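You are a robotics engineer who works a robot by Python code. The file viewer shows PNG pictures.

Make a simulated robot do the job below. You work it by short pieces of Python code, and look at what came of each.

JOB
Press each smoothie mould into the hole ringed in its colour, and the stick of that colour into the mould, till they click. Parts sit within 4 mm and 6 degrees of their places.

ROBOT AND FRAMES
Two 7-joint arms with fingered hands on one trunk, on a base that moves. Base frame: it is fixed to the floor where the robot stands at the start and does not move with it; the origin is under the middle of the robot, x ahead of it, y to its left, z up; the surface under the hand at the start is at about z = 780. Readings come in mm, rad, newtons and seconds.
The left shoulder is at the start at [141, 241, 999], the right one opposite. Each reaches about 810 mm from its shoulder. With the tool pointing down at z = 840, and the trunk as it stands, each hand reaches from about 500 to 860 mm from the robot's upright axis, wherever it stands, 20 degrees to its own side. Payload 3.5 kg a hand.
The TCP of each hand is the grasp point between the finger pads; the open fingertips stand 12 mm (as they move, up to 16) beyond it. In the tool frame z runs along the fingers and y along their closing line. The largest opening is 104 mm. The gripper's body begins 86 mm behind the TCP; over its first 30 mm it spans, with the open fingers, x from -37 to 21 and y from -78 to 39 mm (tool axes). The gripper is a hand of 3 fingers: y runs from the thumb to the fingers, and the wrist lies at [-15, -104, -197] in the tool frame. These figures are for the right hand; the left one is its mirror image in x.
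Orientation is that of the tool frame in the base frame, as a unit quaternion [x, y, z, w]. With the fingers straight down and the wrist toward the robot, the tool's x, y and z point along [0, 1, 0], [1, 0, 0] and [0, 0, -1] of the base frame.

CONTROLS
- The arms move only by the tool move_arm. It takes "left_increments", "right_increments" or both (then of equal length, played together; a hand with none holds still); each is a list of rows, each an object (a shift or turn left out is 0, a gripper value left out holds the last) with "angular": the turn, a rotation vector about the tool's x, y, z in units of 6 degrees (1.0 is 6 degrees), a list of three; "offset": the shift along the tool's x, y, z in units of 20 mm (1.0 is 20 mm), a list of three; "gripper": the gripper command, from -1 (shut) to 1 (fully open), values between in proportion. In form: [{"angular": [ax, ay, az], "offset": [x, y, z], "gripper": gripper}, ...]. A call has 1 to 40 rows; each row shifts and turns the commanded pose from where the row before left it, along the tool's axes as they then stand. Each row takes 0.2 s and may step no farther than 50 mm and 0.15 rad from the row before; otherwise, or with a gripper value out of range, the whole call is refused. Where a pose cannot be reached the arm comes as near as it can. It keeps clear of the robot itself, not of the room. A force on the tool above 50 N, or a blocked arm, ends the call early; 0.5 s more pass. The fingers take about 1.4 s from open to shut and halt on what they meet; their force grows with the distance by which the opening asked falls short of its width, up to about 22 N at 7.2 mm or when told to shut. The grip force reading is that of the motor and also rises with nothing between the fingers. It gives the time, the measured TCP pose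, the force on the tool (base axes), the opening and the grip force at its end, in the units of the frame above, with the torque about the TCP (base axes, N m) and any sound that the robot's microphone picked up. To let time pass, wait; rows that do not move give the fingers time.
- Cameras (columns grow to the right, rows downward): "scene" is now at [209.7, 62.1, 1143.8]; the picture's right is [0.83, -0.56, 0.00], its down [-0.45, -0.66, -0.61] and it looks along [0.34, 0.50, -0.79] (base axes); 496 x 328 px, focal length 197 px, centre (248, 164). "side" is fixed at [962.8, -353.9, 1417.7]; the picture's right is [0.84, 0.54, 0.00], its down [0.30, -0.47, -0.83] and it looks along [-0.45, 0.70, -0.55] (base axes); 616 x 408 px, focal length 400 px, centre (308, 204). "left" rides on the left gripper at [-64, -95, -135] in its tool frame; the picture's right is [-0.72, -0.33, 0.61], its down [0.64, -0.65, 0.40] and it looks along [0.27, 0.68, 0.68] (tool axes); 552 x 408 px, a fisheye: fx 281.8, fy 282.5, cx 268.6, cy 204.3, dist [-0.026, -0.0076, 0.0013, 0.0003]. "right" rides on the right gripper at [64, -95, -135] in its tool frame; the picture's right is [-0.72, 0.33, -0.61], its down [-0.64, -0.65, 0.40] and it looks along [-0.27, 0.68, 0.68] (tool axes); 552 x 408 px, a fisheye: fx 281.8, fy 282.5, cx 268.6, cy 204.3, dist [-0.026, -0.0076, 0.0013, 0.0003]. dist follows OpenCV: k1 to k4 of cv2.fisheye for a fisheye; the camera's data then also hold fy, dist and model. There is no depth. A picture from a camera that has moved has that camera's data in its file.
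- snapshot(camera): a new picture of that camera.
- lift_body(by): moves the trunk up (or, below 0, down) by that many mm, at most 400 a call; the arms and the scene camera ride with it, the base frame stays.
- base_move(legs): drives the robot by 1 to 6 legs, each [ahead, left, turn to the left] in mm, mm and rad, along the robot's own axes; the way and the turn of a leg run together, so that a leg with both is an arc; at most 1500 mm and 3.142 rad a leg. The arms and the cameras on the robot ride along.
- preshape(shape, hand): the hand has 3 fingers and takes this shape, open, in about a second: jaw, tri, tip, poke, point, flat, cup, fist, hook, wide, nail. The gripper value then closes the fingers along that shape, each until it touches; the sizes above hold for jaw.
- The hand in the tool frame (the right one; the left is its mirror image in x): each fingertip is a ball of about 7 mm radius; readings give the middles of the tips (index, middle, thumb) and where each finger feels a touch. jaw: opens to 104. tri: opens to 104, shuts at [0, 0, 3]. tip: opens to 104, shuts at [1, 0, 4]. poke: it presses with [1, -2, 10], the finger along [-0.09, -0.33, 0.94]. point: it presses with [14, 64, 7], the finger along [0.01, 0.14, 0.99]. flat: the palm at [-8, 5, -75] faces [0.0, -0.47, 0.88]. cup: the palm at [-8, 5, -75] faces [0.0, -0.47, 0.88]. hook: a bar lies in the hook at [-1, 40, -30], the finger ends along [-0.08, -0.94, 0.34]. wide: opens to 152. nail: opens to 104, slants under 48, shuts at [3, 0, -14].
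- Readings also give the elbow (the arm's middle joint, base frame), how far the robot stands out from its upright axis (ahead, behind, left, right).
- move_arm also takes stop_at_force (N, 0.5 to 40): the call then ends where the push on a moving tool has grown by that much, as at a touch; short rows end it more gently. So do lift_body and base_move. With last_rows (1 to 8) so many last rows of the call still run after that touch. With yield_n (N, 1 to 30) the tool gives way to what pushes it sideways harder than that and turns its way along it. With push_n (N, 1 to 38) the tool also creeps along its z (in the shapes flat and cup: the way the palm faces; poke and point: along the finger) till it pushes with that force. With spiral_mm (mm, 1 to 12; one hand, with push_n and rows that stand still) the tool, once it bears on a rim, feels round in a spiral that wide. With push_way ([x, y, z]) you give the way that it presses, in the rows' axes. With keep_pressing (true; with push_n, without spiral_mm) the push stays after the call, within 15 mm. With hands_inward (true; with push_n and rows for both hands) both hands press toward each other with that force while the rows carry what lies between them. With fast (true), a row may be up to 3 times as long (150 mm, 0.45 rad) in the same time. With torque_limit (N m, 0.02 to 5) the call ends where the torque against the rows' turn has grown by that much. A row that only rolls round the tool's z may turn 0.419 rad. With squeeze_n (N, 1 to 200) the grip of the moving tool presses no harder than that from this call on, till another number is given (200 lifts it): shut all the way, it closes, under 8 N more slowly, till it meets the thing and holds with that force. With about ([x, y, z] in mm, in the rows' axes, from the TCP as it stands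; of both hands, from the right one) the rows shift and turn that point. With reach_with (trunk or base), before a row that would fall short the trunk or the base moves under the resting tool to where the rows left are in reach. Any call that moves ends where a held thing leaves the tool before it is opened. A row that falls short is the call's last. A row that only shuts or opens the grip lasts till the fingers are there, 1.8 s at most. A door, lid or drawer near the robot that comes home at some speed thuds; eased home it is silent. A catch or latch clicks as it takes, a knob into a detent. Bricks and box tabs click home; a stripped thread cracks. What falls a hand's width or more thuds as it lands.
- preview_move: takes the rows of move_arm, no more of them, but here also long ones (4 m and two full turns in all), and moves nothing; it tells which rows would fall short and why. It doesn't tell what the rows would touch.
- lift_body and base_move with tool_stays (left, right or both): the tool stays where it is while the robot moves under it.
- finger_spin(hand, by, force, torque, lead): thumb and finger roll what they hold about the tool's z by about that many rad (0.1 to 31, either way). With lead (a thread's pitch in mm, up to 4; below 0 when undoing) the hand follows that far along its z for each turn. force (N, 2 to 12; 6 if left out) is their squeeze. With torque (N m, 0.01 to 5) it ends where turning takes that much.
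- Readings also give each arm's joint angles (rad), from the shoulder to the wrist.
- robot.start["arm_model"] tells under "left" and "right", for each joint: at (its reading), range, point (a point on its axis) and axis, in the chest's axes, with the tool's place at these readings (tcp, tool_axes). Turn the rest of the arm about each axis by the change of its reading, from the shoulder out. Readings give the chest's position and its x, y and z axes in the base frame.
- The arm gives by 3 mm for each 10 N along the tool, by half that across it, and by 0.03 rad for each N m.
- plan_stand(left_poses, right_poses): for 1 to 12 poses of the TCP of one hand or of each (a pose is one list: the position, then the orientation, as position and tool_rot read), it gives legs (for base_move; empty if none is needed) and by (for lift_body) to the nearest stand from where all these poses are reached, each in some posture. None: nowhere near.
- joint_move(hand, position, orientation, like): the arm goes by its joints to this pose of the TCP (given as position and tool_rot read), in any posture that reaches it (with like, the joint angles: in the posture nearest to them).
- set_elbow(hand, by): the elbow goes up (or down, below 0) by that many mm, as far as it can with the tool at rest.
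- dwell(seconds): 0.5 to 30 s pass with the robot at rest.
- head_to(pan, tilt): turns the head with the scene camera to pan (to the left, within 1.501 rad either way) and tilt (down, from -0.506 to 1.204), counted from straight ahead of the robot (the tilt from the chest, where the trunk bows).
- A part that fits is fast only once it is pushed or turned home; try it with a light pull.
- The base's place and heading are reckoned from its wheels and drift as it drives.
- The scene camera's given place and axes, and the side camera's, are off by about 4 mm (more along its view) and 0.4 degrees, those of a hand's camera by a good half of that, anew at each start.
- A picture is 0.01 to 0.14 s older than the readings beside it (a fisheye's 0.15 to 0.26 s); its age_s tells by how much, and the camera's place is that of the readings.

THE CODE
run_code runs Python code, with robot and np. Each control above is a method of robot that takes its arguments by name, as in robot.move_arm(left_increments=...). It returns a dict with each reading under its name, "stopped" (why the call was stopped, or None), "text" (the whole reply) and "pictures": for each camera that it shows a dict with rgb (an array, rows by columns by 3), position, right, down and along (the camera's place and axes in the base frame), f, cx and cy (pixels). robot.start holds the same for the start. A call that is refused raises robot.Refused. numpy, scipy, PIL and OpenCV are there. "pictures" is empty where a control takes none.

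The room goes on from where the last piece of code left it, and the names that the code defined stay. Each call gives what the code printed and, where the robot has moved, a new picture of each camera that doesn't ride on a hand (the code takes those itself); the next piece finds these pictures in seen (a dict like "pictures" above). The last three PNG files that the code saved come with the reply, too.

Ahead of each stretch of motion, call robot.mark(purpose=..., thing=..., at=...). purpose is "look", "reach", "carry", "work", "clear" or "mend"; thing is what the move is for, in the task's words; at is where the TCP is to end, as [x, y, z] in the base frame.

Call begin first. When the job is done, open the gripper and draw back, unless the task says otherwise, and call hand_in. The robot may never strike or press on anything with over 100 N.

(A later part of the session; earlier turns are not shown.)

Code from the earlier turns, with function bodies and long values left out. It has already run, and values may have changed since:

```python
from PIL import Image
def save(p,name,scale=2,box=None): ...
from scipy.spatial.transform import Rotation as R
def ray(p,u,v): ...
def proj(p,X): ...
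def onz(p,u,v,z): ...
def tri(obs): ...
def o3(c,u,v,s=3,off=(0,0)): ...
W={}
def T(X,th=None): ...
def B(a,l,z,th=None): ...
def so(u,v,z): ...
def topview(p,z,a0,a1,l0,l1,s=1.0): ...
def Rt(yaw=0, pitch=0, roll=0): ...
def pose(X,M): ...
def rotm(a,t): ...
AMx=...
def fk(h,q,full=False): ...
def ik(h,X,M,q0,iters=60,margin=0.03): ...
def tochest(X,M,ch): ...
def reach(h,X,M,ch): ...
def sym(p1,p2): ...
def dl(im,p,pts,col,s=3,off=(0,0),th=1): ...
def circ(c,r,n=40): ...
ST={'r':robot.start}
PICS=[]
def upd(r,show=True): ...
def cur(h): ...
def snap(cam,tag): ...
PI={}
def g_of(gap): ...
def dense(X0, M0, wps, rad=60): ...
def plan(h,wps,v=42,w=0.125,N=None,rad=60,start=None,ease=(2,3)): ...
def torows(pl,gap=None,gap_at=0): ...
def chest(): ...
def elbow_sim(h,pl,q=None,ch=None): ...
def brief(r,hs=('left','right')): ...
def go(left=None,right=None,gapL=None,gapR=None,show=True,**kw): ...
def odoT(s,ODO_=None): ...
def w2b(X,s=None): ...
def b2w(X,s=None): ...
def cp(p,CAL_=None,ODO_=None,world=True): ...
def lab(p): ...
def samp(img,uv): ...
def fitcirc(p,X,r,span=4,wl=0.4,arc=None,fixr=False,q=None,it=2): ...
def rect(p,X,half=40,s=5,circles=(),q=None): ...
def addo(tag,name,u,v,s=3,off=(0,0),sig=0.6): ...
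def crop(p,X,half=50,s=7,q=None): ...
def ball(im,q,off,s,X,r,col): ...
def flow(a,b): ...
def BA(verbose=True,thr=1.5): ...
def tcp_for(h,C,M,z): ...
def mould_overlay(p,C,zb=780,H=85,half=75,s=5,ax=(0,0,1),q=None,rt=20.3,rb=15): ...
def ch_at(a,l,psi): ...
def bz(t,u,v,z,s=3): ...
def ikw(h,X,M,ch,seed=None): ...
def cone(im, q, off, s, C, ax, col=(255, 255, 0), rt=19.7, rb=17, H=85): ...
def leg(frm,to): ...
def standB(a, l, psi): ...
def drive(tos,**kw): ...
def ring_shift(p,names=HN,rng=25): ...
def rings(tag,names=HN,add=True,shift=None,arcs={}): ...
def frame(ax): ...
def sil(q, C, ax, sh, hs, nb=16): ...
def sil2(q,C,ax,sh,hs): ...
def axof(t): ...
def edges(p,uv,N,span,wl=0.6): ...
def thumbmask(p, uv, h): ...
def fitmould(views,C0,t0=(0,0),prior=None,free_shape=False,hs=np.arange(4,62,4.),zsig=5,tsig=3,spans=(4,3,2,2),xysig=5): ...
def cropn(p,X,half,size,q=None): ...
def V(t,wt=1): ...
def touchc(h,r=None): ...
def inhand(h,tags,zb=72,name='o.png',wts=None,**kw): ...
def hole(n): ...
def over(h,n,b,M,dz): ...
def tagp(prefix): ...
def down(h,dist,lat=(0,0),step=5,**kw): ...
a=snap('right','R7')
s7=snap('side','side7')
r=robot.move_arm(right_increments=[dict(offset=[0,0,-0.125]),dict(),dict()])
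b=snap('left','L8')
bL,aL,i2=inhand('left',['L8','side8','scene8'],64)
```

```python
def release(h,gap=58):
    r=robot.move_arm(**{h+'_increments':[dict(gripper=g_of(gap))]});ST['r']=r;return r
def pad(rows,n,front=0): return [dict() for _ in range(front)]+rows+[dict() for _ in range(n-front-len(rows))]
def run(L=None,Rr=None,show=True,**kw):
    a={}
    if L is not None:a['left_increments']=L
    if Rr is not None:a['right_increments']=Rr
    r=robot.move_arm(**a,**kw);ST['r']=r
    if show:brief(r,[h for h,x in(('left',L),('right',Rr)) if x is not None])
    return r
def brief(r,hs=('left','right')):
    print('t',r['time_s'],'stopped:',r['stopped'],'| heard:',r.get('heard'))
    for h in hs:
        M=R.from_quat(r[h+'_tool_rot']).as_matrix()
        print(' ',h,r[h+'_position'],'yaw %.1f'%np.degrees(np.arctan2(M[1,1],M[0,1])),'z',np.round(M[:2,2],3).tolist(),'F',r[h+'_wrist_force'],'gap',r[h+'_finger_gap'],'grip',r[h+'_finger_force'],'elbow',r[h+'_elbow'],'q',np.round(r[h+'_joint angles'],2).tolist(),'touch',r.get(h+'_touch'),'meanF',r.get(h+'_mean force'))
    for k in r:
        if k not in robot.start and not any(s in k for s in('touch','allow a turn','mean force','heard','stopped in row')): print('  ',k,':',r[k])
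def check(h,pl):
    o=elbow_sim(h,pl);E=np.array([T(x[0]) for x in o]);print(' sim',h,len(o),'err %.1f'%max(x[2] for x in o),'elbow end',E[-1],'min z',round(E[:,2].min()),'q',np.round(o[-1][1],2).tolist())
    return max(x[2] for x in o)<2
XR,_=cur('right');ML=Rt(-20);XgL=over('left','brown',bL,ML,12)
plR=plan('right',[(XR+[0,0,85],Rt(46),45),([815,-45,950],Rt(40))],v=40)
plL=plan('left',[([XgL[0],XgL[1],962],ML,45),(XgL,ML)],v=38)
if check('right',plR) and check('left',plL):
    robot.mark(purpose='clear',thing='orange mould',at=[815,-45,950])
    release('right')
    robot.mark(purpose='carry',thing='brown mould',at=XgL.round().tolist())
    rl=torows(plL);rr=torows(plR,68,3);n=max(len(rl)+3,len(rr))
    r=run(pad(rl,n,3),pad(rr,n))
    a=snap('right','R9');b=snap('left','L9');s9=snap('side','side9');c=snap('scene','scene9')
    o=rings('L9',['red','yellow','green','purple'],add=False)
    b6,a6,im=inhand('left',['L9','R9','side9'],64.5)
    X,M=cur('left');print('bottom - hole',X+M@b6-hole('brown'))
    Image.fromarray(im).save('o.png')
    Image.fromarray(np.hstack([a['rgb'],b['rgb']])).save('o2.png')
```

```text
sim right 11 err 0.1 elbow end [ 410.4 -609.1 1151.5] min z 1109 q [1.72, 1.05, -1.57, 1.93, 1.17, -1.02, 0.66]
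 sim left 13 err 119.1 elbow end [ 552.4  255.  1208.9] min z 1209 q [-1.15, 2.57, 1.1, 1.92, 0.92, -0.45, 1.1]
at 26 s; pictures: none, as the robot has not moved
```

```python
print(robot.preview_move(left_increments=torows(plL))['text'])
ch=chest();q0=np.array(ST['r']['left_joint angles'])
def RF(X): 
    b=ST['r']['robot x, y, heading'];return rotm([0,0,1],-b[2])@(np.array(X)-[b[0],b[1],0])
def FR(X):
    b=ST['r']['robot x, y, heading'];return rotm([0,0,1],b[2])@np.array(X,float)+[b[0],b[1],0]
def jpath(h,q0,q1,ch,n=11):
    for t in np.linspace(0,1,n):
        p,M,ps,_=fk(h,q0+(q1-q0)*t,True);M=ch[1]@M
        print('  %.1f'%t,T(ch[0]+ch[1]@p),'tilt %.1f'%np.degrees(np.arccos(-M[2,2])),'elbow',T(ch[0]+ch[1]@ps[3]))
X,M=cur('left')
for Xt,Mt in ((X,M),(FR([520,150,985]),Rt(-15))):
  for seed in ([1.7,0.6,-1.6,1.9,1.1,-1.1,0.8],[0.8,0.8,-0.8,2.0,0.9,-1.4,0.5]):
    q1,e=ik('left',*tochest(Xt,Mt,ch),seed);print(np.round(q1,2).tolist(),e);jpath('left',q0,q1,ch,6)
```

```text
left hand would fall short: row 7, 8, 9, 10, 11, 12 (row 7: joint 1, 2 at its end (1 is at the shoulder); short by 24.0 mm and 0.017 rad; the last pose is in reach with the trunk moved by -150.0 mm; with reach_with the robot looks for a place from which the rows are in reach)
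left fingertips at the last pose, as now bent (base frame): [[781.0, 105.0, 900.0], [789.0, 120.0, 900.0], [743.0, 125.0, 901.0]]
[1.77, 1.19, -1.55, 2.1, 1.28, -1.04, 0.55] 0.17506969176001458
code35:11: RuntimeWarning: invalid value encountered in arccos
  print('  %.1f'%t,T(ch[0]+ch[1]@p),'tilt %.1f'%np.degrees(np.arccos(-M[2,2])),'elbow',T(ch[0]+ch[1]@ps[3]))
  0.0 [701.5 111.9 973.1] tilt nan elbow [ 435.3  383.  1217.2]
  0.2 [698.8 221.9 990.5] tilt 3.9 elbow [ 368.6  410.9 1225.2]
  0.4 [683.  262.8 979.7] tilt 2.0 elbow [ 329.2  426.4 1188.5]
  0.6 [683.4 230.3 960.1] tilt 7.9 elbow [ 337.8  426.5 1142.3]
  0.8 [693.8 161.2 958.5] tilt 8.9 elbow [ 384.9  412.4 1125.8]
  1.0 [701.5 111.8 973.9] tilt nan elbow [ 436.8  389.5 1160.1]
[0.99, 0.98, -0.58, 2.1, 1.12, -1.44, 0.39] 0.014060240026498628
  0.0 [701.5 111.9 973.1] tilt nan elbow [ 435.3  383.  1217.2]
  0.2 [699.7 223.8 990.9] tilt 5.6 elbow [ 371.5  413.4 1209.6]
  0.4 [680.9 277.2 981.9] tilt 3.9 elbow [ 332.   427.7 1164.9]
  0.6 [675.3 264.3 959.6] tilt 1.0 elbow [ 333.3  423.4 1105.4]
  0.8 [687.6 199.6 952.2] tilt 3.7 elbow [ 376.5  400.3 1059.3]
  1.0 [701.6 111.9 973.9] tilt nan elbow [ 445.8  361.  1049.9]
[1.78, 0.88, -1.53, 1.98, 1.3, -1.05, 0.55] 0.0040337290552659435
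  0.0 [701.5 111.9 973.1] tilt nan elbow [ 435.3  383.  1217.2]
  0.2 [700.7 233.  987.3] tilt 1.8 elbow [ 359.9  416.8 1209.7]
  0.4 [690.4 255.1 964.9] tilt 8.7 elbow [ 329.9  428.1 1151.2]
  0.6 [702.8 180.9 946.6] tilt 17.3 elbow [ 366.3  413.8 1095.7]
  0.8 [713.3  71.2 960.3] tilt 16.1 elbow [ 444.1  377.8 1094.9]
  1.0 [714.4   5.9 985. ] tilt nan elbow [ 509.2  329.2 1166. ]
[1.16, 0.66, -0.72, 1.98, 1.05, -1.55, 0.34] 0.008003304653501193
  0.0 [701.5 111.9 973.1] tilt nan elbow [ 435.3  383.  1217.2]
  0.2 [699.7 247.2 987.3] tilt 4.6 elbow [ 358.9  419.2 1196.1]
  0.4 [679.5 293.4 960.6] tilt 0.1 elbow [ 322.6  427.9 1127.7]
  0.6 [685.6 242.9 927.8] tilt 8.0 elbow [ 347.5  406.  1051.7]
  0.8 [708.6 129.6 935. ] tilt 9.9 elbow [ 423.2  355.8 1012.6]
  1.0 [714.4   5.9 985. ] tilt nan elbow [ 513.3  284.6 1036.6]
at 26 s; pictures: scene, side
```

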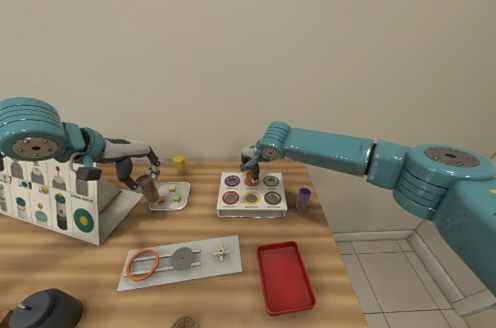

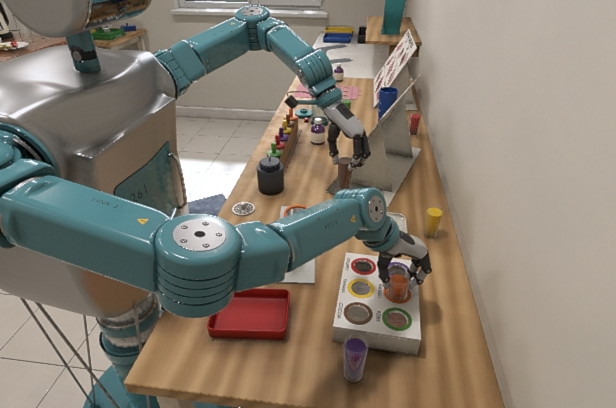

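```python
def swivel(h,q,dz,ch):
    p0,M0=fk(h,q);e0=(ch[1]@fk(h,q,True)[2][3])[2];m=AMx[h]
    for i in range(400):
        p,Mm,ps,axs=fk(h,q,True);J=np.vstack([np.cross(axs,p-ps).T/200,axs.T]);n=np.linalg.svd(J)[2][-1]
        z0=(ch[1]@ps[3])[2];z1=(ch[1]@fk(h,q+1e-3*n,True)[2][3])[2]
        if (z1-z0)*dz<0:n=-n
        qn,_=ik(h,p0,M0,q+0.03*n,5,0)
        if ((qn<=m['rng'][:,0]+.02)|(qn>=m['rng'][:,1]-.02)).any():break
        q=qn
        if abs(z0-e0)>abs(dz):break
    return q
X0,M0=cur('left')
for a_,l_,yaw in [(600,120,-4),(570,150,-4),(600,200,-4),(620,220,15),(640,180,30),(600,160,25),(560,120,10),(580,230,10)]:
    Xi=w2b(B(a_,l_,985));Mi=Rt(yaw)
    p1=plan('left',[(Xi,Mi)]);o=elbow_sim('left',p1);q=o[-1][1]
    p2=plan('left',[([XgL[0],XgL[1],962],ML,45),(XgL,ML)],start=(Xi,Mi))
    o2=elbow_sim('left',p2,q)
    qs=swivel('left',q,-120,ch);o3_=elbow_sim('left',p2,qs)
    print(a_,l_,yaw,np.round(q,2).tolist(),'direct err %.0f'%max(x[2] for x in o2),'| swivel',np.round(qs[:4],2).tolist(),'err %.0f'%max(x[2] for x in o3_),np.round(o3_[-1][1],2).tolist(),T(o3_[-1][0]),round(min(x[0][2] for x in o3_)))
```

```text
600 120 -4 [-0.75, 1.76, 1.0, 2.48, 1.27, -1.01, 0.74] direct err 119 | swivel [-1.12, 1.73, 1.39, 2.48] err 119 [-1.15, 2.57, 1.1, 1.91, 0.94, -0.44, 1.08] [ 552.4  255.  1208.8] 1176
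570 150 -4 [-0.7, 1.55, 1.01, 2.51, 1.38, -1.1, 0.54] direct err 119 | swivel [-0.7, 1.55, 1.01, 2.51] err 119 [-1.15, 2.57, 1.1, 1.91, 0.94, -0.44, 1.08] [ 552.4  255.  1208.8] 1167
600 200 -4 [-0.7, 1.46, 1.02, 2.37, 1.44, -1.1, 0.3] direct err 119 | swivel [0.28, 1.03, 0.31, 2.37] err 0 [1.19, 0.02, -0.96, 1.39, 0.66, -1.35, 0.31] [ 546.6   94.4 1011.9] 1002
620 220 15 [-0.7, 1.51, 1.0, 2.37, 1.23, -1.18, 0.71] direct err 119 | swivel [0.33, 1.06, 0.23, 2.38] err 0 [1.19, 0.02, -0.95, 1.39, 0.66, -1.35, 0.31] [ 546.5   94.2 1011.7] 1001
640 180 30 [-0.76, 1.8, 0.98, 2.4, 1.08, -1.27, 1.29] direct err 119 | swivel [-1.12, 1.77, 1.38, 2.4] err 119 [-1.15, 2.57, 1.1, 1.92, 0.92, -0.45, 1.1] [ 552.4  255.  1208.9] 1178
600 160 25 [-0.73, 1.76, 0.99, 2.51, 1.13, -1.29, 1.25] direct err 119 | swivel [-0.73, 1.76, 0.99, 2.51] err 119 [-1.15, 2.57, 1.1, 1.91, 0.93, -0.44, 1.09] [ 552.4  255.  1208.8] 1203
560 120 10 [-0.7, 1.8, 1.0, 2.51, 1.33, -1.17, 1.01] direct err 119 | swivel [-0.7, 1.8, 1.0, 2.51] err 119 [-1.15, 2.57, 1.1, 1.91, 0.94, -0.44, 1.08] [ 552.4  255.  1208.8] 1209
580 230 10 [-0.68, 1.32, 1.06, 2.46, 1.32, -1.25, 0.5] direct err 119 | swivel [0.17, 0.93, 0.51, 2.46] err 0 [1.18, 0.01, -0.95, 1.39, 0.66, -1.36, 0.3] [ 545.8   93.4 1010.6] 991
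at 26 s; pictures: none, as the robot has not moved
```

```python
plL=plan('left',[(w2b(B(612,225,980)),Rt(0))],N=len(plR['X']))
check('left',plL)
robot.mark(purpose='clear',thing='orange mould',at=[815,-45,950])
release('right')
r=run(torows(plL),torows(plR,68,3))
robot.mark(purpose='carry',thing='brown mould',at=XgL.round().tolist())
if r['left_joint angles'][1]<1.52:
    r=robot.set_elbow(hand='left',by=-100);ST['r']=r;brief(r,['left'])
    plL=plan('left',[([XgL[0],XgL[1],962],ML,45),(XgL,ML)],v=40);check('left',plL)
    print(robot.preview_move(left_increments=torows(plL))['text'])
```

```text
sim left 11 err 0.2 elbow end [ 299.3  430.7 1134.7] min z 1135 q [-0.72, 1.44, 1.02, 2.31, 1.42, -1.1, 0.29]
t 31.0 stopped: None | heard: None
  left [467.2, 458.5, 980.4] yaw 0.1 z [0.001, 0.004] F [-0.1, 0.2, 0.4] gap 26.3 grip 22.1 elbow [90.0, 520.5, 1131.5] q [-0.62, 1.44, 0.93, 2.31, 1.41, -1.11, 0.29] touch [[-5.1, 14.3, 3.5], [9.6, 16.2, 4.3], [0.9, -22.0, 3.2]] meanF None
  right [814.8, -43.9, 953.1] yaw 40.2 z [0.002, 0.004] F [-0.5, 0.8, 0.8] gap 69.1 grip 0.0 elbow [626.0, -380.7, 1153.7] q [1.72, 1.05, -1.57, 1.92, 1.18, -1.02, 0.65] touch None meanF None
t 32.6 stopped: None | heard: None
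  left [466.9, 458.6, 980.2] yaw 0.1 z [-0.001, 0.004] F [0.1, -0.3, -1.2] gap 26.3 grip 22.7 elbow [121.6, 498.3, 1033.6] q [0.15, 1.12, 0.37, 2.31, 1.29, -1.49, 0.2] touch [[-5.6, 14.7, 3.6], [9.9, 16.0, 3.9], [0.2, -21.0, 3.0]] meanF None
 sim left 15 err 0.1 elbow end [ 548.    97.7 1018.5] min z 1013 q [1.21, 0.03, -0.99, 1.39, 0.69, -1.33, 0.33]
every row is in reach
left fingertips at the last pose, as now bent (base frame): [[781.0, 105.0, 902.0], [789.0, 120.0, 902.0], [743.0, 125.0, 903.0]]
at 33 s; pictures: scene, side
```

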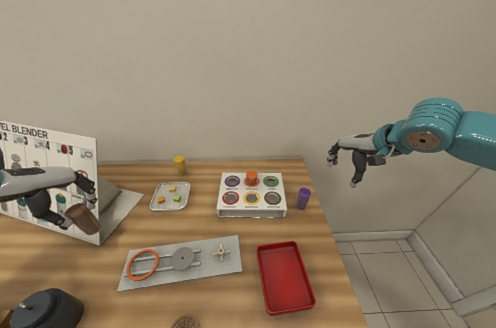

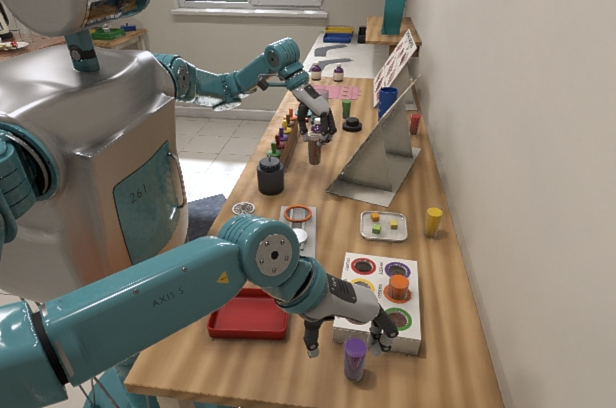

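```python
def align(h,n,zb,ringnames,cams=None):
    k=tagp('');o='left' if h=='right' else 'right'
    tags=[snap(c,c+k)['tag'] for c in (cams or [h,o,'side'])]
    ro=rings(tags[0],ringnames,add=False,shift=[0,0,0]);d=np.mean([ro[m]-W['h_'+m] for m in ringnames],0)
    b,ax,im=inhand(h,tags,zb);X,M=cur(h);e=X+M@b-hole(n)
    print('ring shift',d,'bottom - hole',e,'-> rel',e-d)
    Image.fromarray(im).save('o.png');return b,ax,e-d
r=go(left=plL)
bL,aL,e=align('left','brown',64.5,['red','yellow','purple'])
```

```text
t 36.0 stopped: None | heard: None
  left [766.0, 118.2, 905.6] yaw -20.0 z [0.002, -0.003] F [-0.2, 1.0, -0.8] gap 26.7 grip 21.9 elbow [452.9, 316.2, 1013.0] q [1.18, 0.02, -0.96, 1.4, 0.66, -1.35, 0.31] touch [[-5.2, 14.6, 4.6], [10.1, 15.5, 2.9], [-0.7, -21.6, 3.5]] meanF None
   left6 red [-0.  -2.4] r 25.9 e 0.26 n 72
   left6 yellow [-1.4 -2.1] r 27.5 e 0.06 n 72
   left6 purple [-1.3 -1.9] r 27.2 e 0.08 n 72
left touch centre [ 3.1 -2.5  3.7] bottom in tool [ 1.4 -4.6 58.8] axis [0.02, 0.027, -0.999] tilt deg 1.9 sd [0.39, 0.23, 0.71, 0.01, 0.01]
ring shift [-0.9 -2.2  0. ] bottom - hole [-3.1 -1.9 18.9] -> rel [-2.2  0.3 18.9]
at 36 s; pictures: scene, side, o.png
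```

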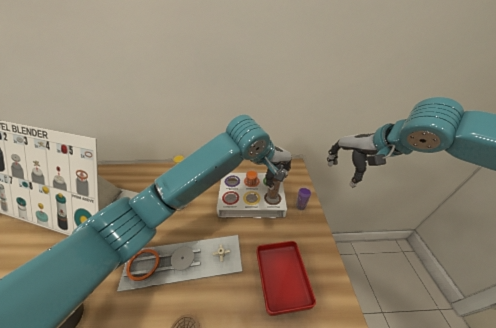

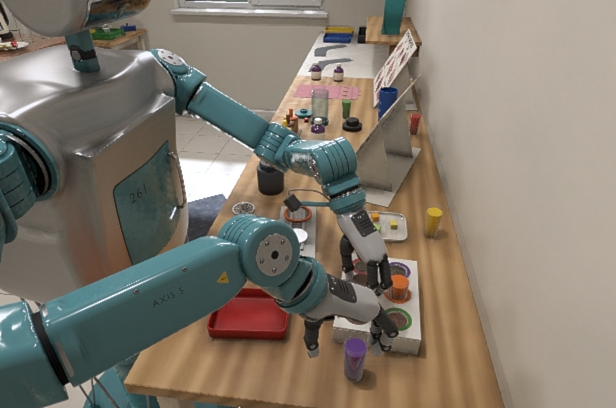

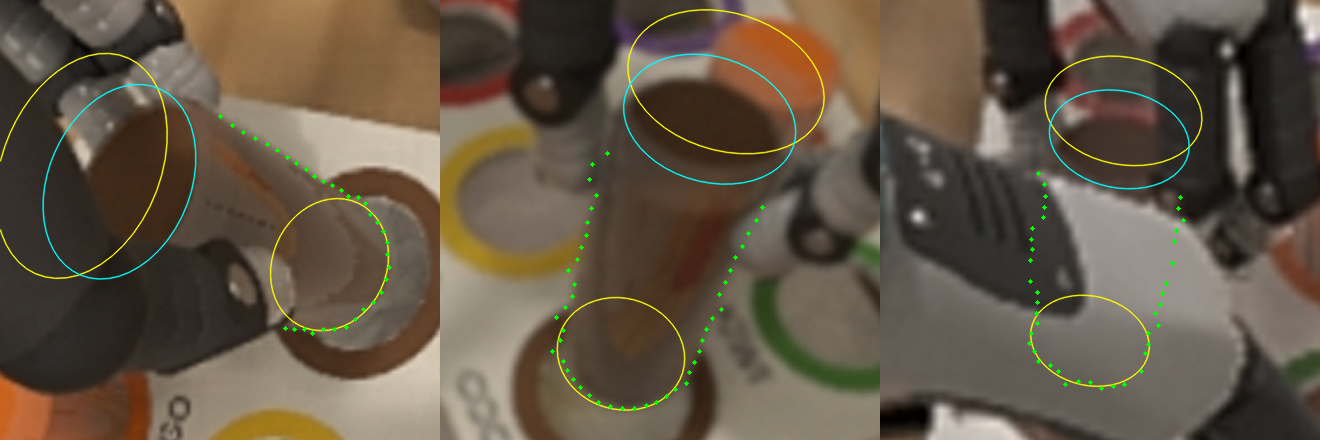

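```python
def cone(im,q,off,s,C,ax,col=(255,255,0),rt=19.7,rb=16,H=82):
    ax=ax/np.linalg.norm(ax);e1,e2=frame(ax);t=np.linspace(0,2*np.pi,50)[:,None]
    for hh,rr,c in ((0,rb,col),(H,rt,col),(72,17.8,(0,255,255))):
        dl(im,q,C+ax*hh+rr*(np.cos(t)*e1+np.sin(t)*e2),c,s,off)
PI['left6'] is PICS[-3]
b,ax,im=inhand('left',['left6','right6'],64,zsig=2);X,M=cur('left');e=X+M@b-hole('brown')-[-0.9,-2.1,0];print(e)
Image.fromarray(im).save('o.png')
lat=np.clip(-e[:2],-2,2)
robot.mark(purpose='work',thing='brown mould',at=[766,120,851])
r=down('left',66,lat,stop_at_force=7)
```

```text
left touch centre [ 3.1 -2.5  3.7] bottom in tool [ 1.4 -4.6 58.9] axis [0.019, 0.023, -1.0] tilt deg 1.7 sd [0.41, 0.24, 0.74, 0.01, 0.01]
[-2.2  0.2 18.8]
t 39.1 stopped: stopped in row 13 (left hand): the force on the tool changed by as much as was asked; the commanded pose now lies on the row's line, as far along as the tool got | heard: snap
  left [766.4, 115.6, 856.4] yaw -20.0 z [-0.002, -0.004] F [-7.0, -1.5, 0.1] gap 26.1 grip 22.0 elbow [441.1, 309.7, 992.6] q [1.11, 0.02, -0.99, 1.33, 0.62, -1.24, 0.29] touch [[-5.3, 13.7, 3.9], [10.4, 15.1, 3.4], [0.2, -21.6, 3.1]] meanF None
at 39 s; pictures: scene, side, o.png
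```

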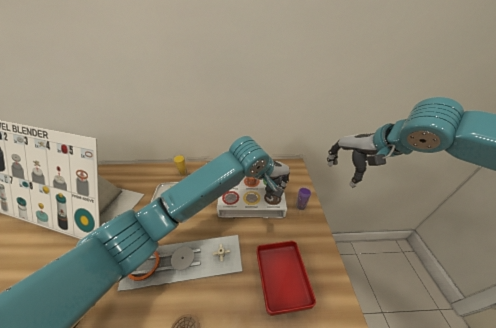

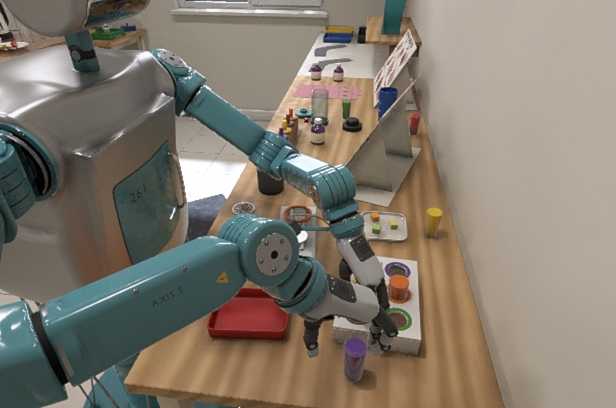

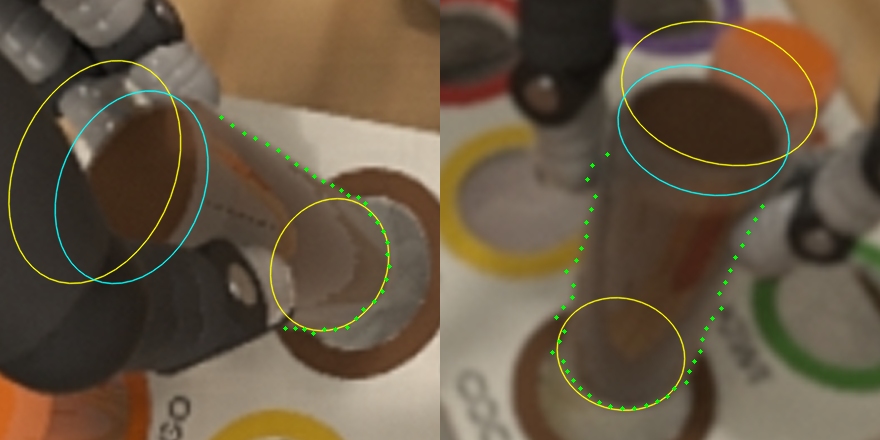

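```python
def press(h,dz=6,relief=True,k=0.35):
    X,M=cur(h);F=np.array(ST['r'][h+'_wrist_force']);l=M.T@(np.r_[F[:2],0]*k*relief)
    rows=[dict(offset=[l[0]/20,l[1]/20,dz/40]),dict(offset=[0,0,dz/40]),dict()]
    r=robot.move_arm(**{h+'_increments':rows});ST['r']=r;brief(r,[h]);return r
def pull(h,want=4.0,k=1.35):
    Fz=ST['r'][h+'_wrist_force'][2];d=float(np.clip((Fz+want)/k,2,25))
    rows=[dict(offset=[0,0,-d/40]),dict(offset=[0,0,-d/40]),dict()]
    r=robot.move_arm(**{h+'_increments':rows});ST['r']=r;brief(r,[h]);return r
r=press('left',7);r=pull('left')
a=snap('right','R10');b=snap('left','L10')
Image.fromarray(np.hstack([cropn(p,W['h_brown']+[0,0,15],hf,560)[0] for p,hf in((b,80),(a,70))])).save('o.png')
```

```text
t 39.9 stopped: None | heard: None
  left [764.9, 115.1, 855.0] yaw -20.1 z [0.005, -0.007] F [-4.7, 0.3, 12.0] gap 25.7 grip 21.7 elbow [443.0, 312.1, 991.5] q [1.1, 0.02, -0.99, 1.34, 0.61, -1.23, 0.29] touch [[-4.9, 12.5, 3.4], [11.7, 15.0, 3.0], [-0.3, -21.9, 3.2]] meanF None
t 40.6 stopped: None | heard: None
  left [765.3, 116.3, 854.3] yaw -20.0 z [-0.002, -0.004] F [-2.1, -3.4, -5.6] gap 25.3 grip 22.3 elbow [440.9, 310.6, 993.9] q [1.1, 0.02, -0.99, 1.35, 0.61, -1.25, 0.29] touch [[-4.4, 12.6, 3.9], [10.7, 15.4, 2.6], [-0.4, -21.6, 2.5]] meanF None
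at 41 s; pictures: scene, side, o.png
```

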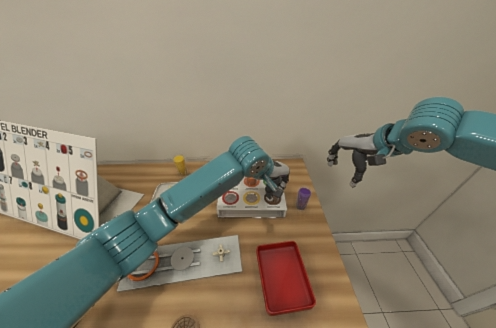

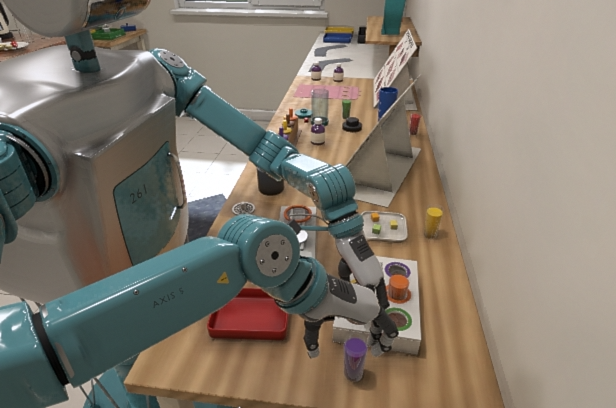

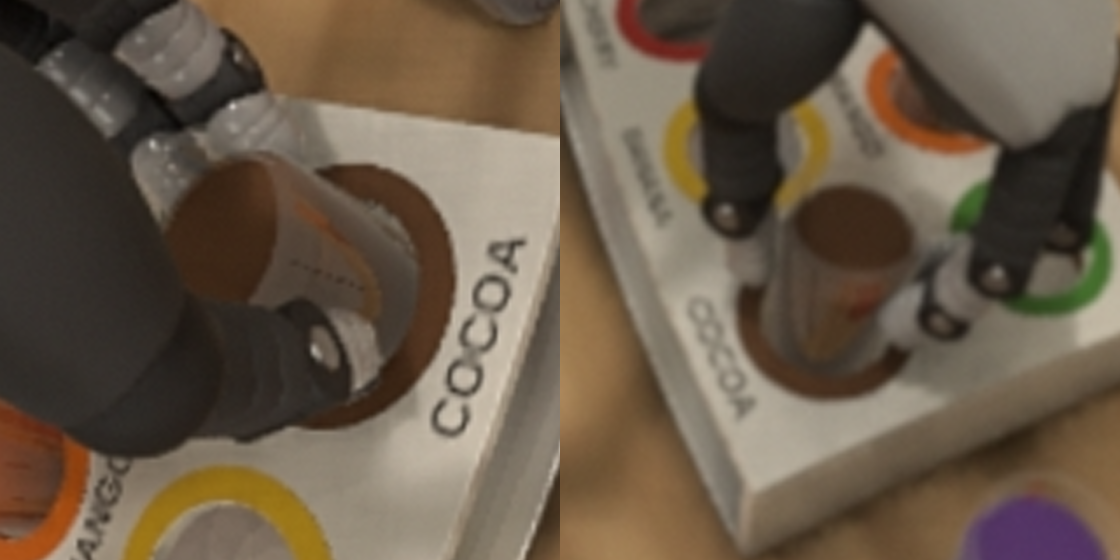

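```python
def tr(*obs): 
    X,e=tri([(cp(PI[t]),(u+.5)/s-.5,(v+.5)/s-.5) for t,u,v,s in obs]);return T(X),e
PI['scene1']['stand']=0
print('poster top right',tr(('L1',638,5,3),('scene1',573,78,2),('scene5',96,138,1)))
print('poster top left',tr(('scene1',420,16,2),('side0',1260,228,3)))
print('wall foot',bz('scene5',345,240,0,1),bz('scene5',405,241,0,1),'top of skirting',bz('scene5',345,232,80,1))
print('far edge',bz('scene5',240,159.5,781,1),bz('scene5',120,162,781,1),bz('R5',400,222,781,1.6))
def standing(n,tags,C=None,zb=782,**kw):
    C=W[n+'_top'] if C is None else C
    for t in tags: PI[t]['tu']=300
    x,sd,im=fitmould([V(t,1 if PI[t]['cam'] in('left','right') else .5) for t in tags],[C[0],C[1],zb],zsig=0.7,tsig=0.01,**kw)
    W[n+'_base']=x[:3];print(n,'world',x[:3],'base',w2b(x[:3]),'table',T(x[:3]),sd[:2]);return im
i1=standing('purple',['R10','side0','scene5','L5']);i2=standing('yellow',['L1','R5','side0','scene5'])
Image.fromarray(np.vstack([i1,i2])).resize((1320,660)).save('o.png')
```

```text
poster top right (array([ 780.6,  247.6, 1045.1]), [[0.8, 0.5], [0.4, 0.4], [-1.1, -0.7]])
poster top left (array([ 910.8,  645.1, 1040.3]), [[0.2, 0.8], [0.2, -0.8]])
wall foot [1003.6 -816.5    0. ] [  976.9 -1230.5     0. ] top of skirting [1020.4 -797.2   80. ]
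far edge [ 990.2 -104.7  781. ] [998.6 394.1 781. ] [972.7 -98.3 781. ]
purple world [799.9  41.8 783.7] base [801.   33.3 783.7] table [ 742.6 -300.2  783.7] [0.1 0.1]
yellow world [785.3 500.4 780.7] base [793.2 492.1 780.7] table [923.2 121.7 780.7] [0.3 0.3]
at 41 s; pictures: o.png
```

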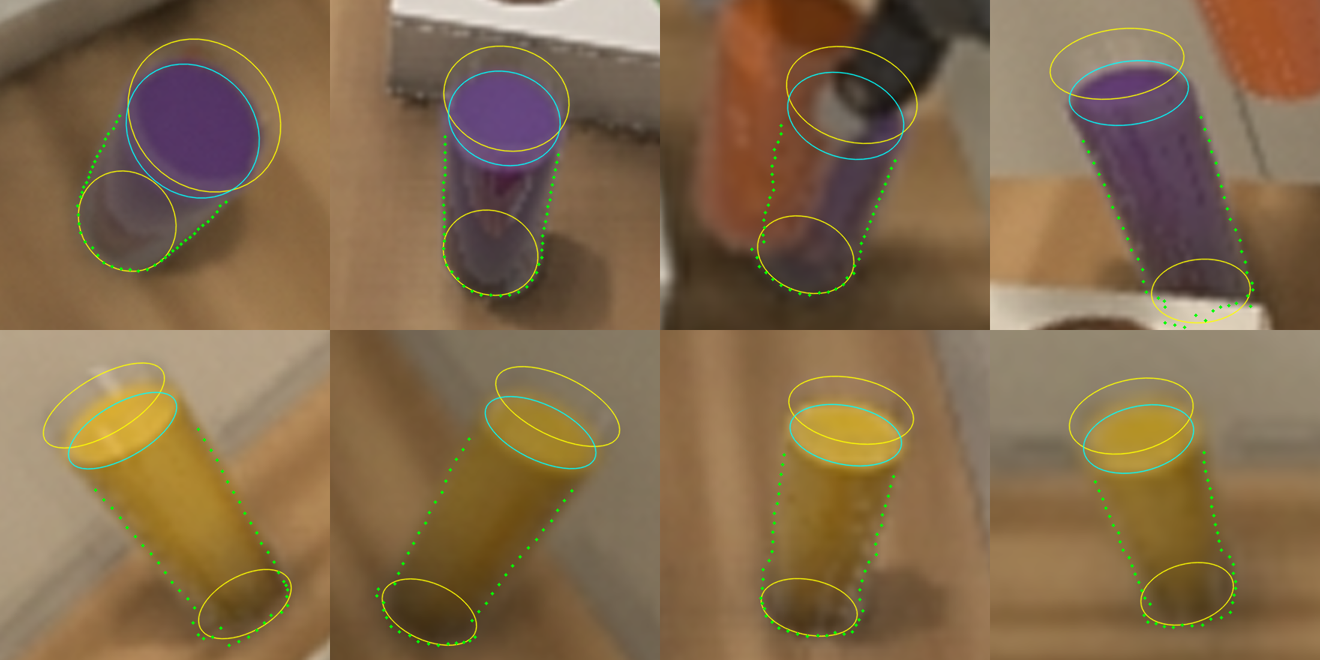

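```python
XL,_=cur('left');XR,_=cur('right');ML=Rt(15);MR=Rt(40)
gL=tcp_for('left',w2b(W['yellow_base']),ML,846);gR=tcp_for('right',w2b(W['purple_base']),MR,846)
plL=plan('left',[(XL+[0,0,75],Rt(-20),40),([gL[0],gL[1],925],ML,40),(gL,ML)],v=42)
plR=plan('right',[([gR[0],gR[1],930],MR,35),(gR,MR)],v=28)
if check('left',plL) and check('right',plR):
    robot.mark(purpose='clear',thing='brown mould',at=(XL+[0,0,75]).round().tolist())
    release('left',56)
    robot.mark(purpose='reach',thing='yellow mould and purple mould',at=gL.round().tolist())
    rl=torows(plL,62,3);rr=torows(plR);n=len(rl)
    r=run(rl,pad(rr,n,n-len(rr)));print(gL,gR)
def precheck(h,n):
    t=snap(h,tagp(h))['tag'];C=W[n+'_base'];PI[t]['tu']=300
    x,sd,im=fitmould([V(t)],[C[0],C[1],782],zsig=0.3,tsig=0.01,spans=(6,4,3,2))
    X,M=cur(h);d=M.T@(w2b(x[:3])-X);print(h,n,'in tool',d,'moved by',x[:2]-C[:2]);return d,im
dL,i1=precheck('left','yellow');dR,i2=precheck('right','purple')
Image.fromarray(np.hstack([i1,i2])).save('o.png')
```

```text
sim left 15 err 0.2 elbow end [ 551.4  194.9 1039. ] min z 996 q [1.24, 0.34, -0.7, 0.79, 0.7, -1.02, 0.1]
 sim right 9 err 0.1 elbow end [ 466.8 -557.6 1104.3] min z 1104 q [1.52, 0.78, -1.66, 1.79, 0.85, -0.92, 0.93]
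t 45.9 stopped: None | heard: None
  left [793.9, 492.3, 850.7] yaw 15.0 z [0.005, 0.006] F [0.1, -0.4, -0.1] gap 61.7 grip 0.1 elbow [417.9, 410.8, 1038.2] q [1.24, 0.34, -0.68, 0.8, 0.68, -1.03, 0.1] touch None meanF None
  right [799.1, 35.7, 846.5] yaw 39.8 z [-0.001, -0.002] F [0.3, 0.8, 0.8] gap 69.1 grip 0.1 elbow [655.1, -306.2, 1103.0] q [1.52, 0.78, -1.65, 1.79, 0.85, -0.93, 0.93] touch None meanF None
[793.6 490.9 846. ] [800.1  34.3 846. ]
left yellow in tool [-1.9 -1.3 68.8] moved by [ 0.3 -1.5]
right purple in tool [-3.  -0.2 64.3] moved by [-0.1 -0.1]
at 46 s; pictures: scene, side, o.png
```

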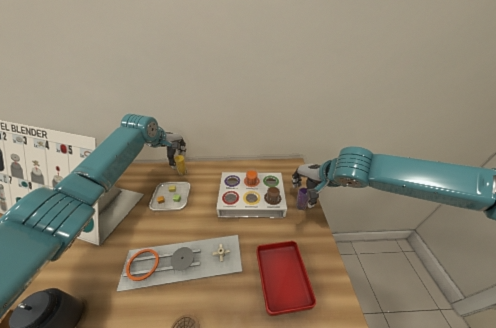

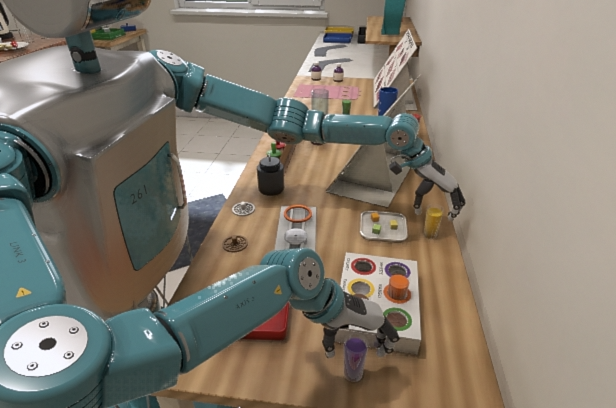

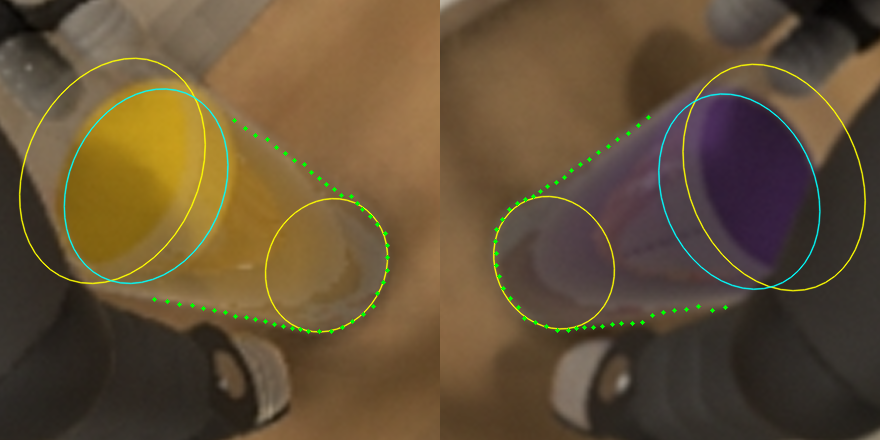

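```python
def closerows(h,d,zwant=64,pre=48):
    ox=-1.3 if h=='right' else 1.3
    return [dict(offset=[(d[0]-ox)/20,(d[1]+1)/20,(d[2]-zwant)/20]),dict(gripper=g_of(pre)),dict(gripper=-1)]
r=run(closerows('left',dL),closerows('right',dR))
print(touchc('left'),touchc('right'))
```

```text
t 48.5 stopped: None | heard: None
  left [795.2, 490.6, 845.1] yaw 15.0 z [0.005, 0.006] F [0.3, 0.8, -1.0] gap 35.4 grip 15.6 elbow [417.4, 405.5, 1037.9] q [1.24, 0.33, -0.68, 0.8, 0.68, -1.02, 0.1] touch [[-4.6, 16.3, 3.4], [8.9, 16.0, 3.1], [0.1, -21.1, 1.7]] meanF [-0.01, -0.01, 0.09]
  right [801.2, 34.5, 845.6] yaw 39.8 z [-0.001, -0.002] F [0.6, 0.2, 0.5] gap 30.9 grip 10.8 elbow [655.1, -306.2, 1103.0] q [1.52, 0.78, -1.65, 1.78, 0.85, -0.93, 0.93] touch [[4.3, 15.0, 3.8], [-10.4, 15.2, 3.3], [-0.7, -21.8, 3.3]] meanF [-0.17, 0.24, 0.16]
[ 1.6 -1.8  2.7] [-3.1 -2.6  3.5]
at 48 s; pictures: scene, side
```

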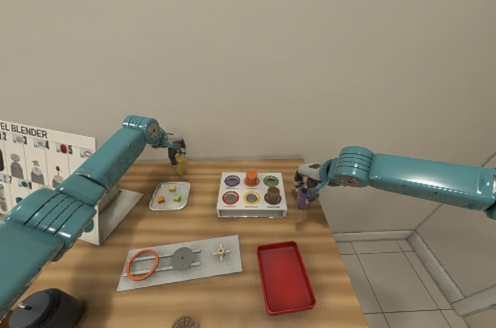

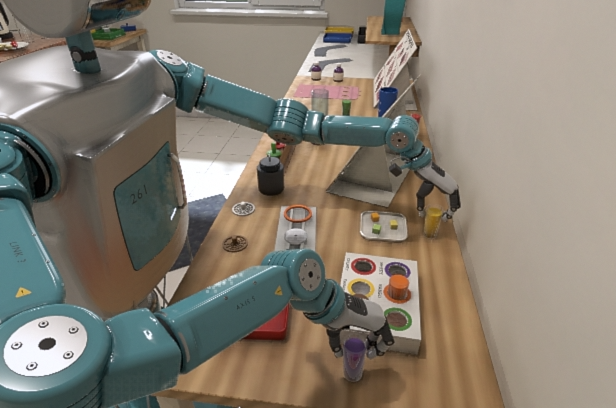

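```python
XL,_=cur('left');XR,_=cur('right');MR=Rt(48)
bR=np.array([-2.5,-2,63.]);XgR=over('right','purple',bR,MR,12)
plR=plan('right',[(XR+[0,0,118],Rt(40),30),([XgR[0],XgR[1],963],MR,30),(XgR,MR)],v=38)
plL=plan('left',[(XL+[0,0,95],Rt(15),50),([715,435,945],Rt(8))],N=len(plR['X']))
if check('left',plL) and check('right',plR):
    robot.mark(purpose='carry',thing='purple mould and yellow mould',at=XgR.round().tolist())
    r=go(plL,plR)
    bR,aR,e=align('right','purple',63,['red','yellow'])
```

```text
sim left 13 err 0.1 elbow end [ 517.   265.  1024.8] min z 1025 q [1.13, 0.58, -0.62, 1.54, 0.78, -1.45, 0.29]
 sim right 13 err 0.1 elbow end [ 551.1 -344.7 1123.5] min z 1108 q [1.63, 0.01, -1.59, 1.01, 1.11, -0.96, 0.68]
t 51.6 stopped: None | heard: None
  left [715.6, 433.4, 946.9] yaw 8.4 z [-0.001, -0.002] F [0.2, -0.7, -0.4] gap 29.5 grip 22.1 elbow [356.3, 460.7, 1029.1] q [1.14, 0.58, -0.63, 1.55, 0.79, -1.45, 0.31] touch [[-4.7, 16.6, 3.4], [9.8, 16.2, 2.7], [1.4, -20.2, 1.8]] meanF None
  right [785.1, 276.3, 904.5] yaw 48.1 z [-0.001, -0.002] F [-0.7, -0.2, -0.3] gap 27.3 grip 22.6 elbow [644.7, -78.1, 1128.5] q [1.64, 0.01, -1.59, 1.01, 1.11, -0.96, 0.68] touch [[5.1, 15.2, 3.3], [-10.2, 15.5, 4.2], [0.2, -21.4, 3.4]] meanF None
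   right9 red [-0.6 -1.1] r 27.1 e 0.05 n 72
   right9 yellow [-0.6 -1.7] r 27.5 e 0.07 n 72
right touch centre [-2.7 -2.2  3.6] bottom in tool [ 2.  -1.9 64.2] axis [-0.062, -0.02, -0.998] tilt deg 3.7 sd [0.34, 0.19, 0.66, 0.01, 0.01]
ring shift [-0.6 -1.4  0. ] bottom - hole [-3.7  4.3 11.9] -> rel [-3.1  5.7 11.9]
at 52 s; pictures: scene, side, o.png
```

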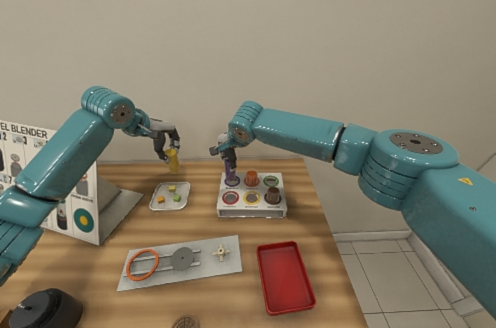

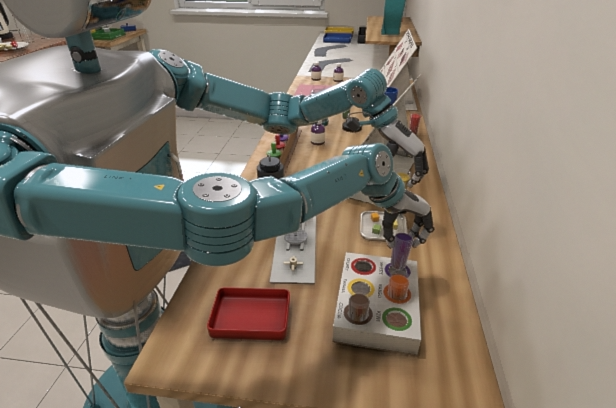

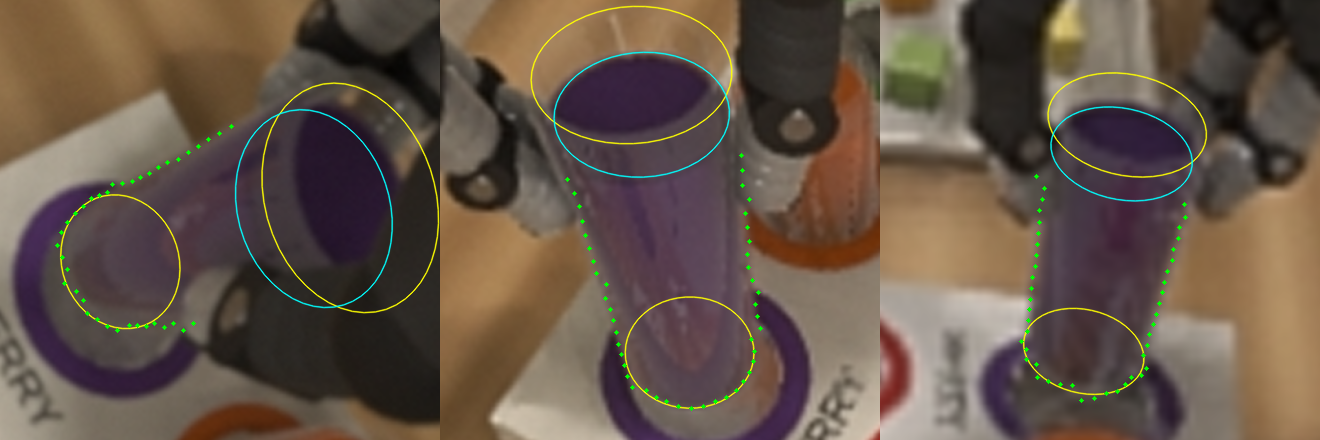

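```python
X,M=cur('right');Xw=b2w(X);Mw=odoT(ST['stand'])[0]@M
sc=snap('scene','scene9b');ims=[];ims2=[]
for t,hf in (('right9',70),('left9',55),('side9',30)):
    p=[x for x in PICS if x['tag']==t][-1];PI[t]=p
    im,q,off,s=cropn(p,Xw+[0,0,-30],hf,590);ims2.append(im.copy())
    cone(im,q,off,s,Xw+Mw@[-2.7,-2.2,62],np.array([0,0,1.]));ims.append(im)
Image.fromarray(np.vstack([np.hstack(ims2),np.hstack(ims)])).save('o.png')
```

```text
at 52 s; pictures: o.png
```

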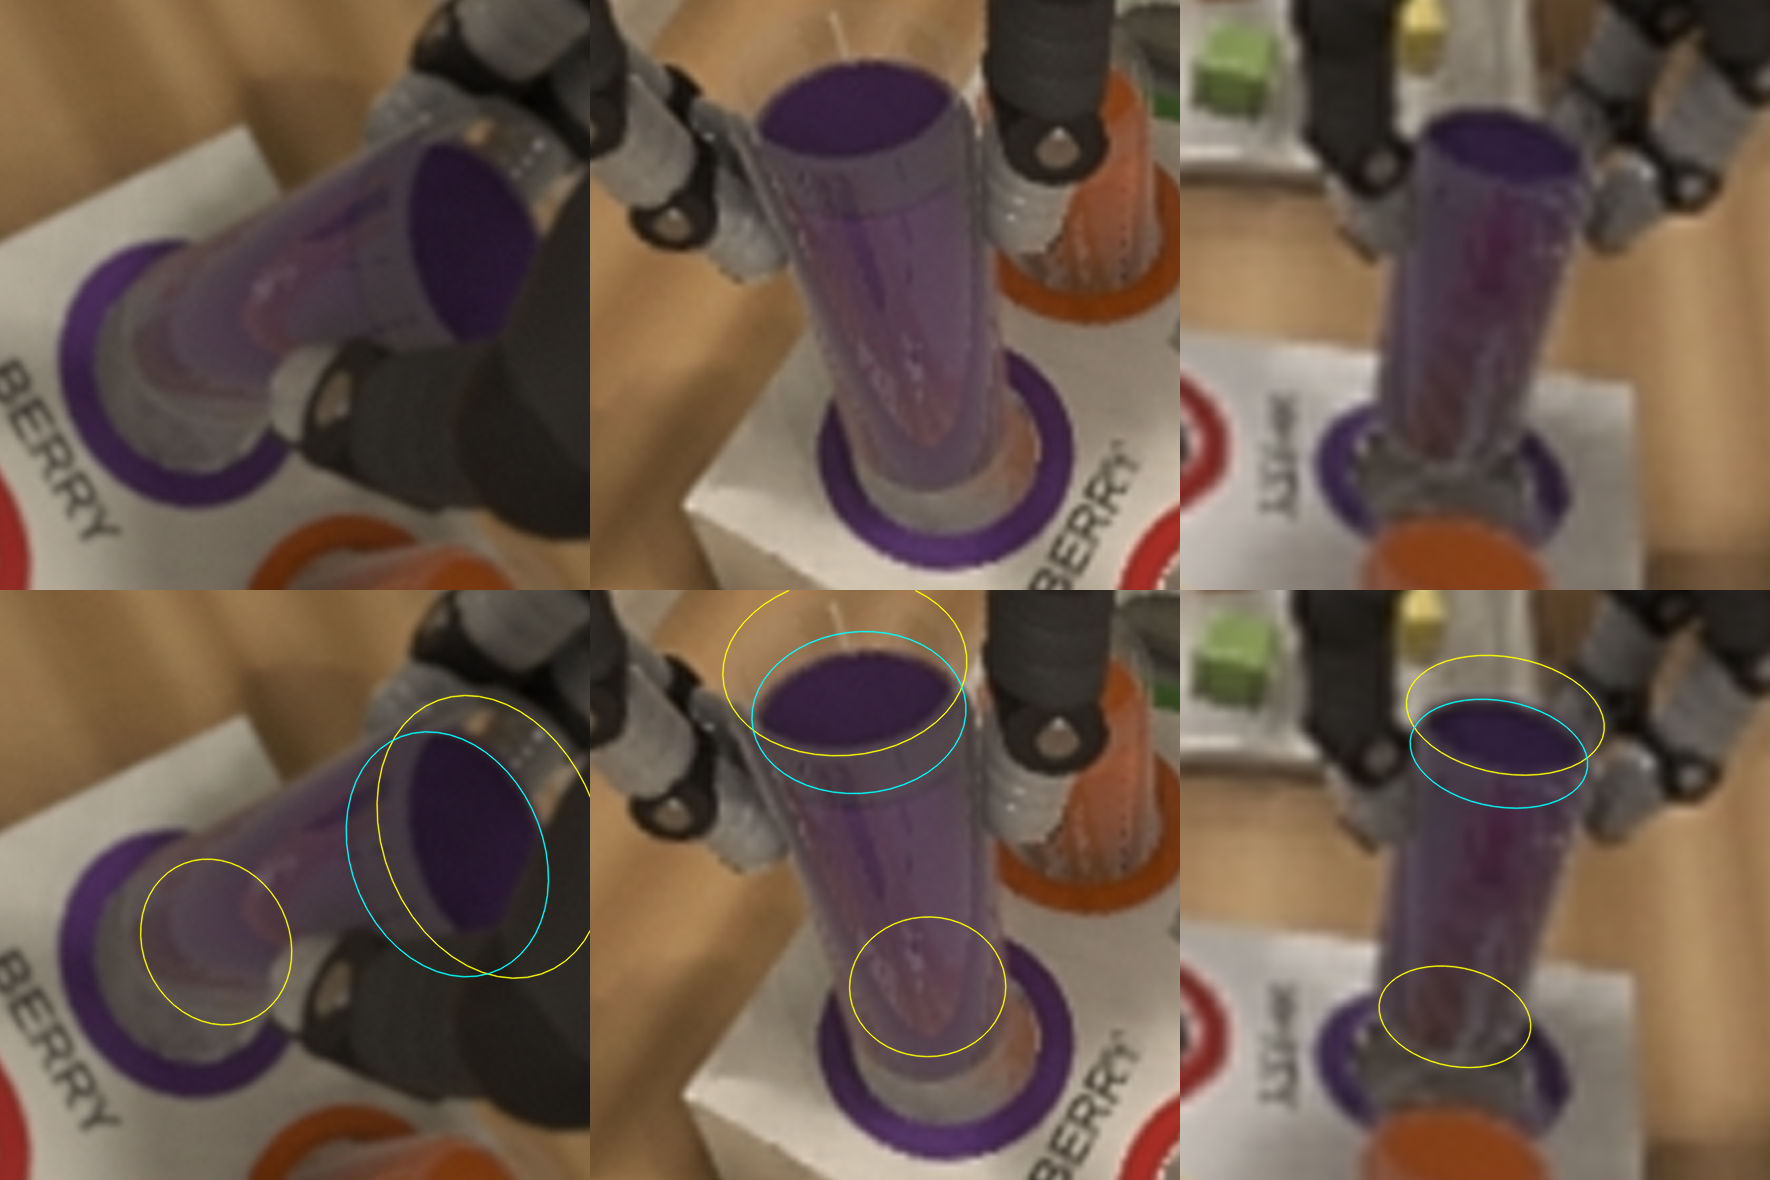

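```python
def regview(t,names,wt=1):
    p=PI[t];q=cp(p);ds=[]
    for n in names:
        uv=proj(q,W['h_'+n])
        if not(25<uv[0]<p['rgb'].shape[1]-25 and 25<uv[1]<p['rgb'].shape[0]-25):continue
        try:c,r_,e,k=fitcirc(p,W['h_'+n],26.9,3.5 if p['cam']!='side' else 2.5)
        except Exception:continue
        if e<0.2 and abs(r_-27)<0.7 and k>66:ds.append(c-W['h_'+n])
    d=np.mean(ds,0) if ds else np.zeros(3);print('  reg',t,len(ds),d)
    q['position']=q['position']-d;return (p,q,wt),d
def align2(h,n,zb,ringnames,tags,**kw):
    vs=[regview(t,ringnames,1 if PI[t]['cam']!='side' else .6) for t in tags];d=vs[0][1]
    X,M=cur(h);Xw=b2w(X)-d;Mw=odoT(ST['stand'])[0]@M;tc=touchc(h)
    x,sd,im=fitmould([v[0] for v in vs],Xw+Mw@[tc[0],tc[1],zb],prior=(Xw+Mw@tc,1.0),**kw)
    b=Mw.T@(x[:3]-Xw);ax=Mw.T@axof(x[3:5]);e=x[:3]-W['h_'+n];eg=Xw+Mw@tc-W['h_'+n]
    print('touch centre',tc,'bottom in tool',b,'axis',np.round(ax,3).tolist(),'| bottom-hole',e,'grip-hole',eg[:2])
    Image.fromarray(im).save('o.png');return b,ax,e,eg
b,ax,e,eg=align2('right','purple',65,['red','yellow','green'],['right9','left9','side9'],spans=(3,2,1.5))
```

```text
reg right9 1 [-0.6 -1.2  0. ]
  reg left9 1 [-3.   0.4  0. ]
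  reg side9 3 [-1.1 -0.5  0. ]
touch centre [-2.7 -2.2  3.6] bottom in tool [-1.8 -1.4 64.1] axis [0.015, -0.028, -0.999] | bottom-hole [-0.   3.3 12.1] grip-hole [0.1 2.2]
at 52 s; pictures: o.png
```

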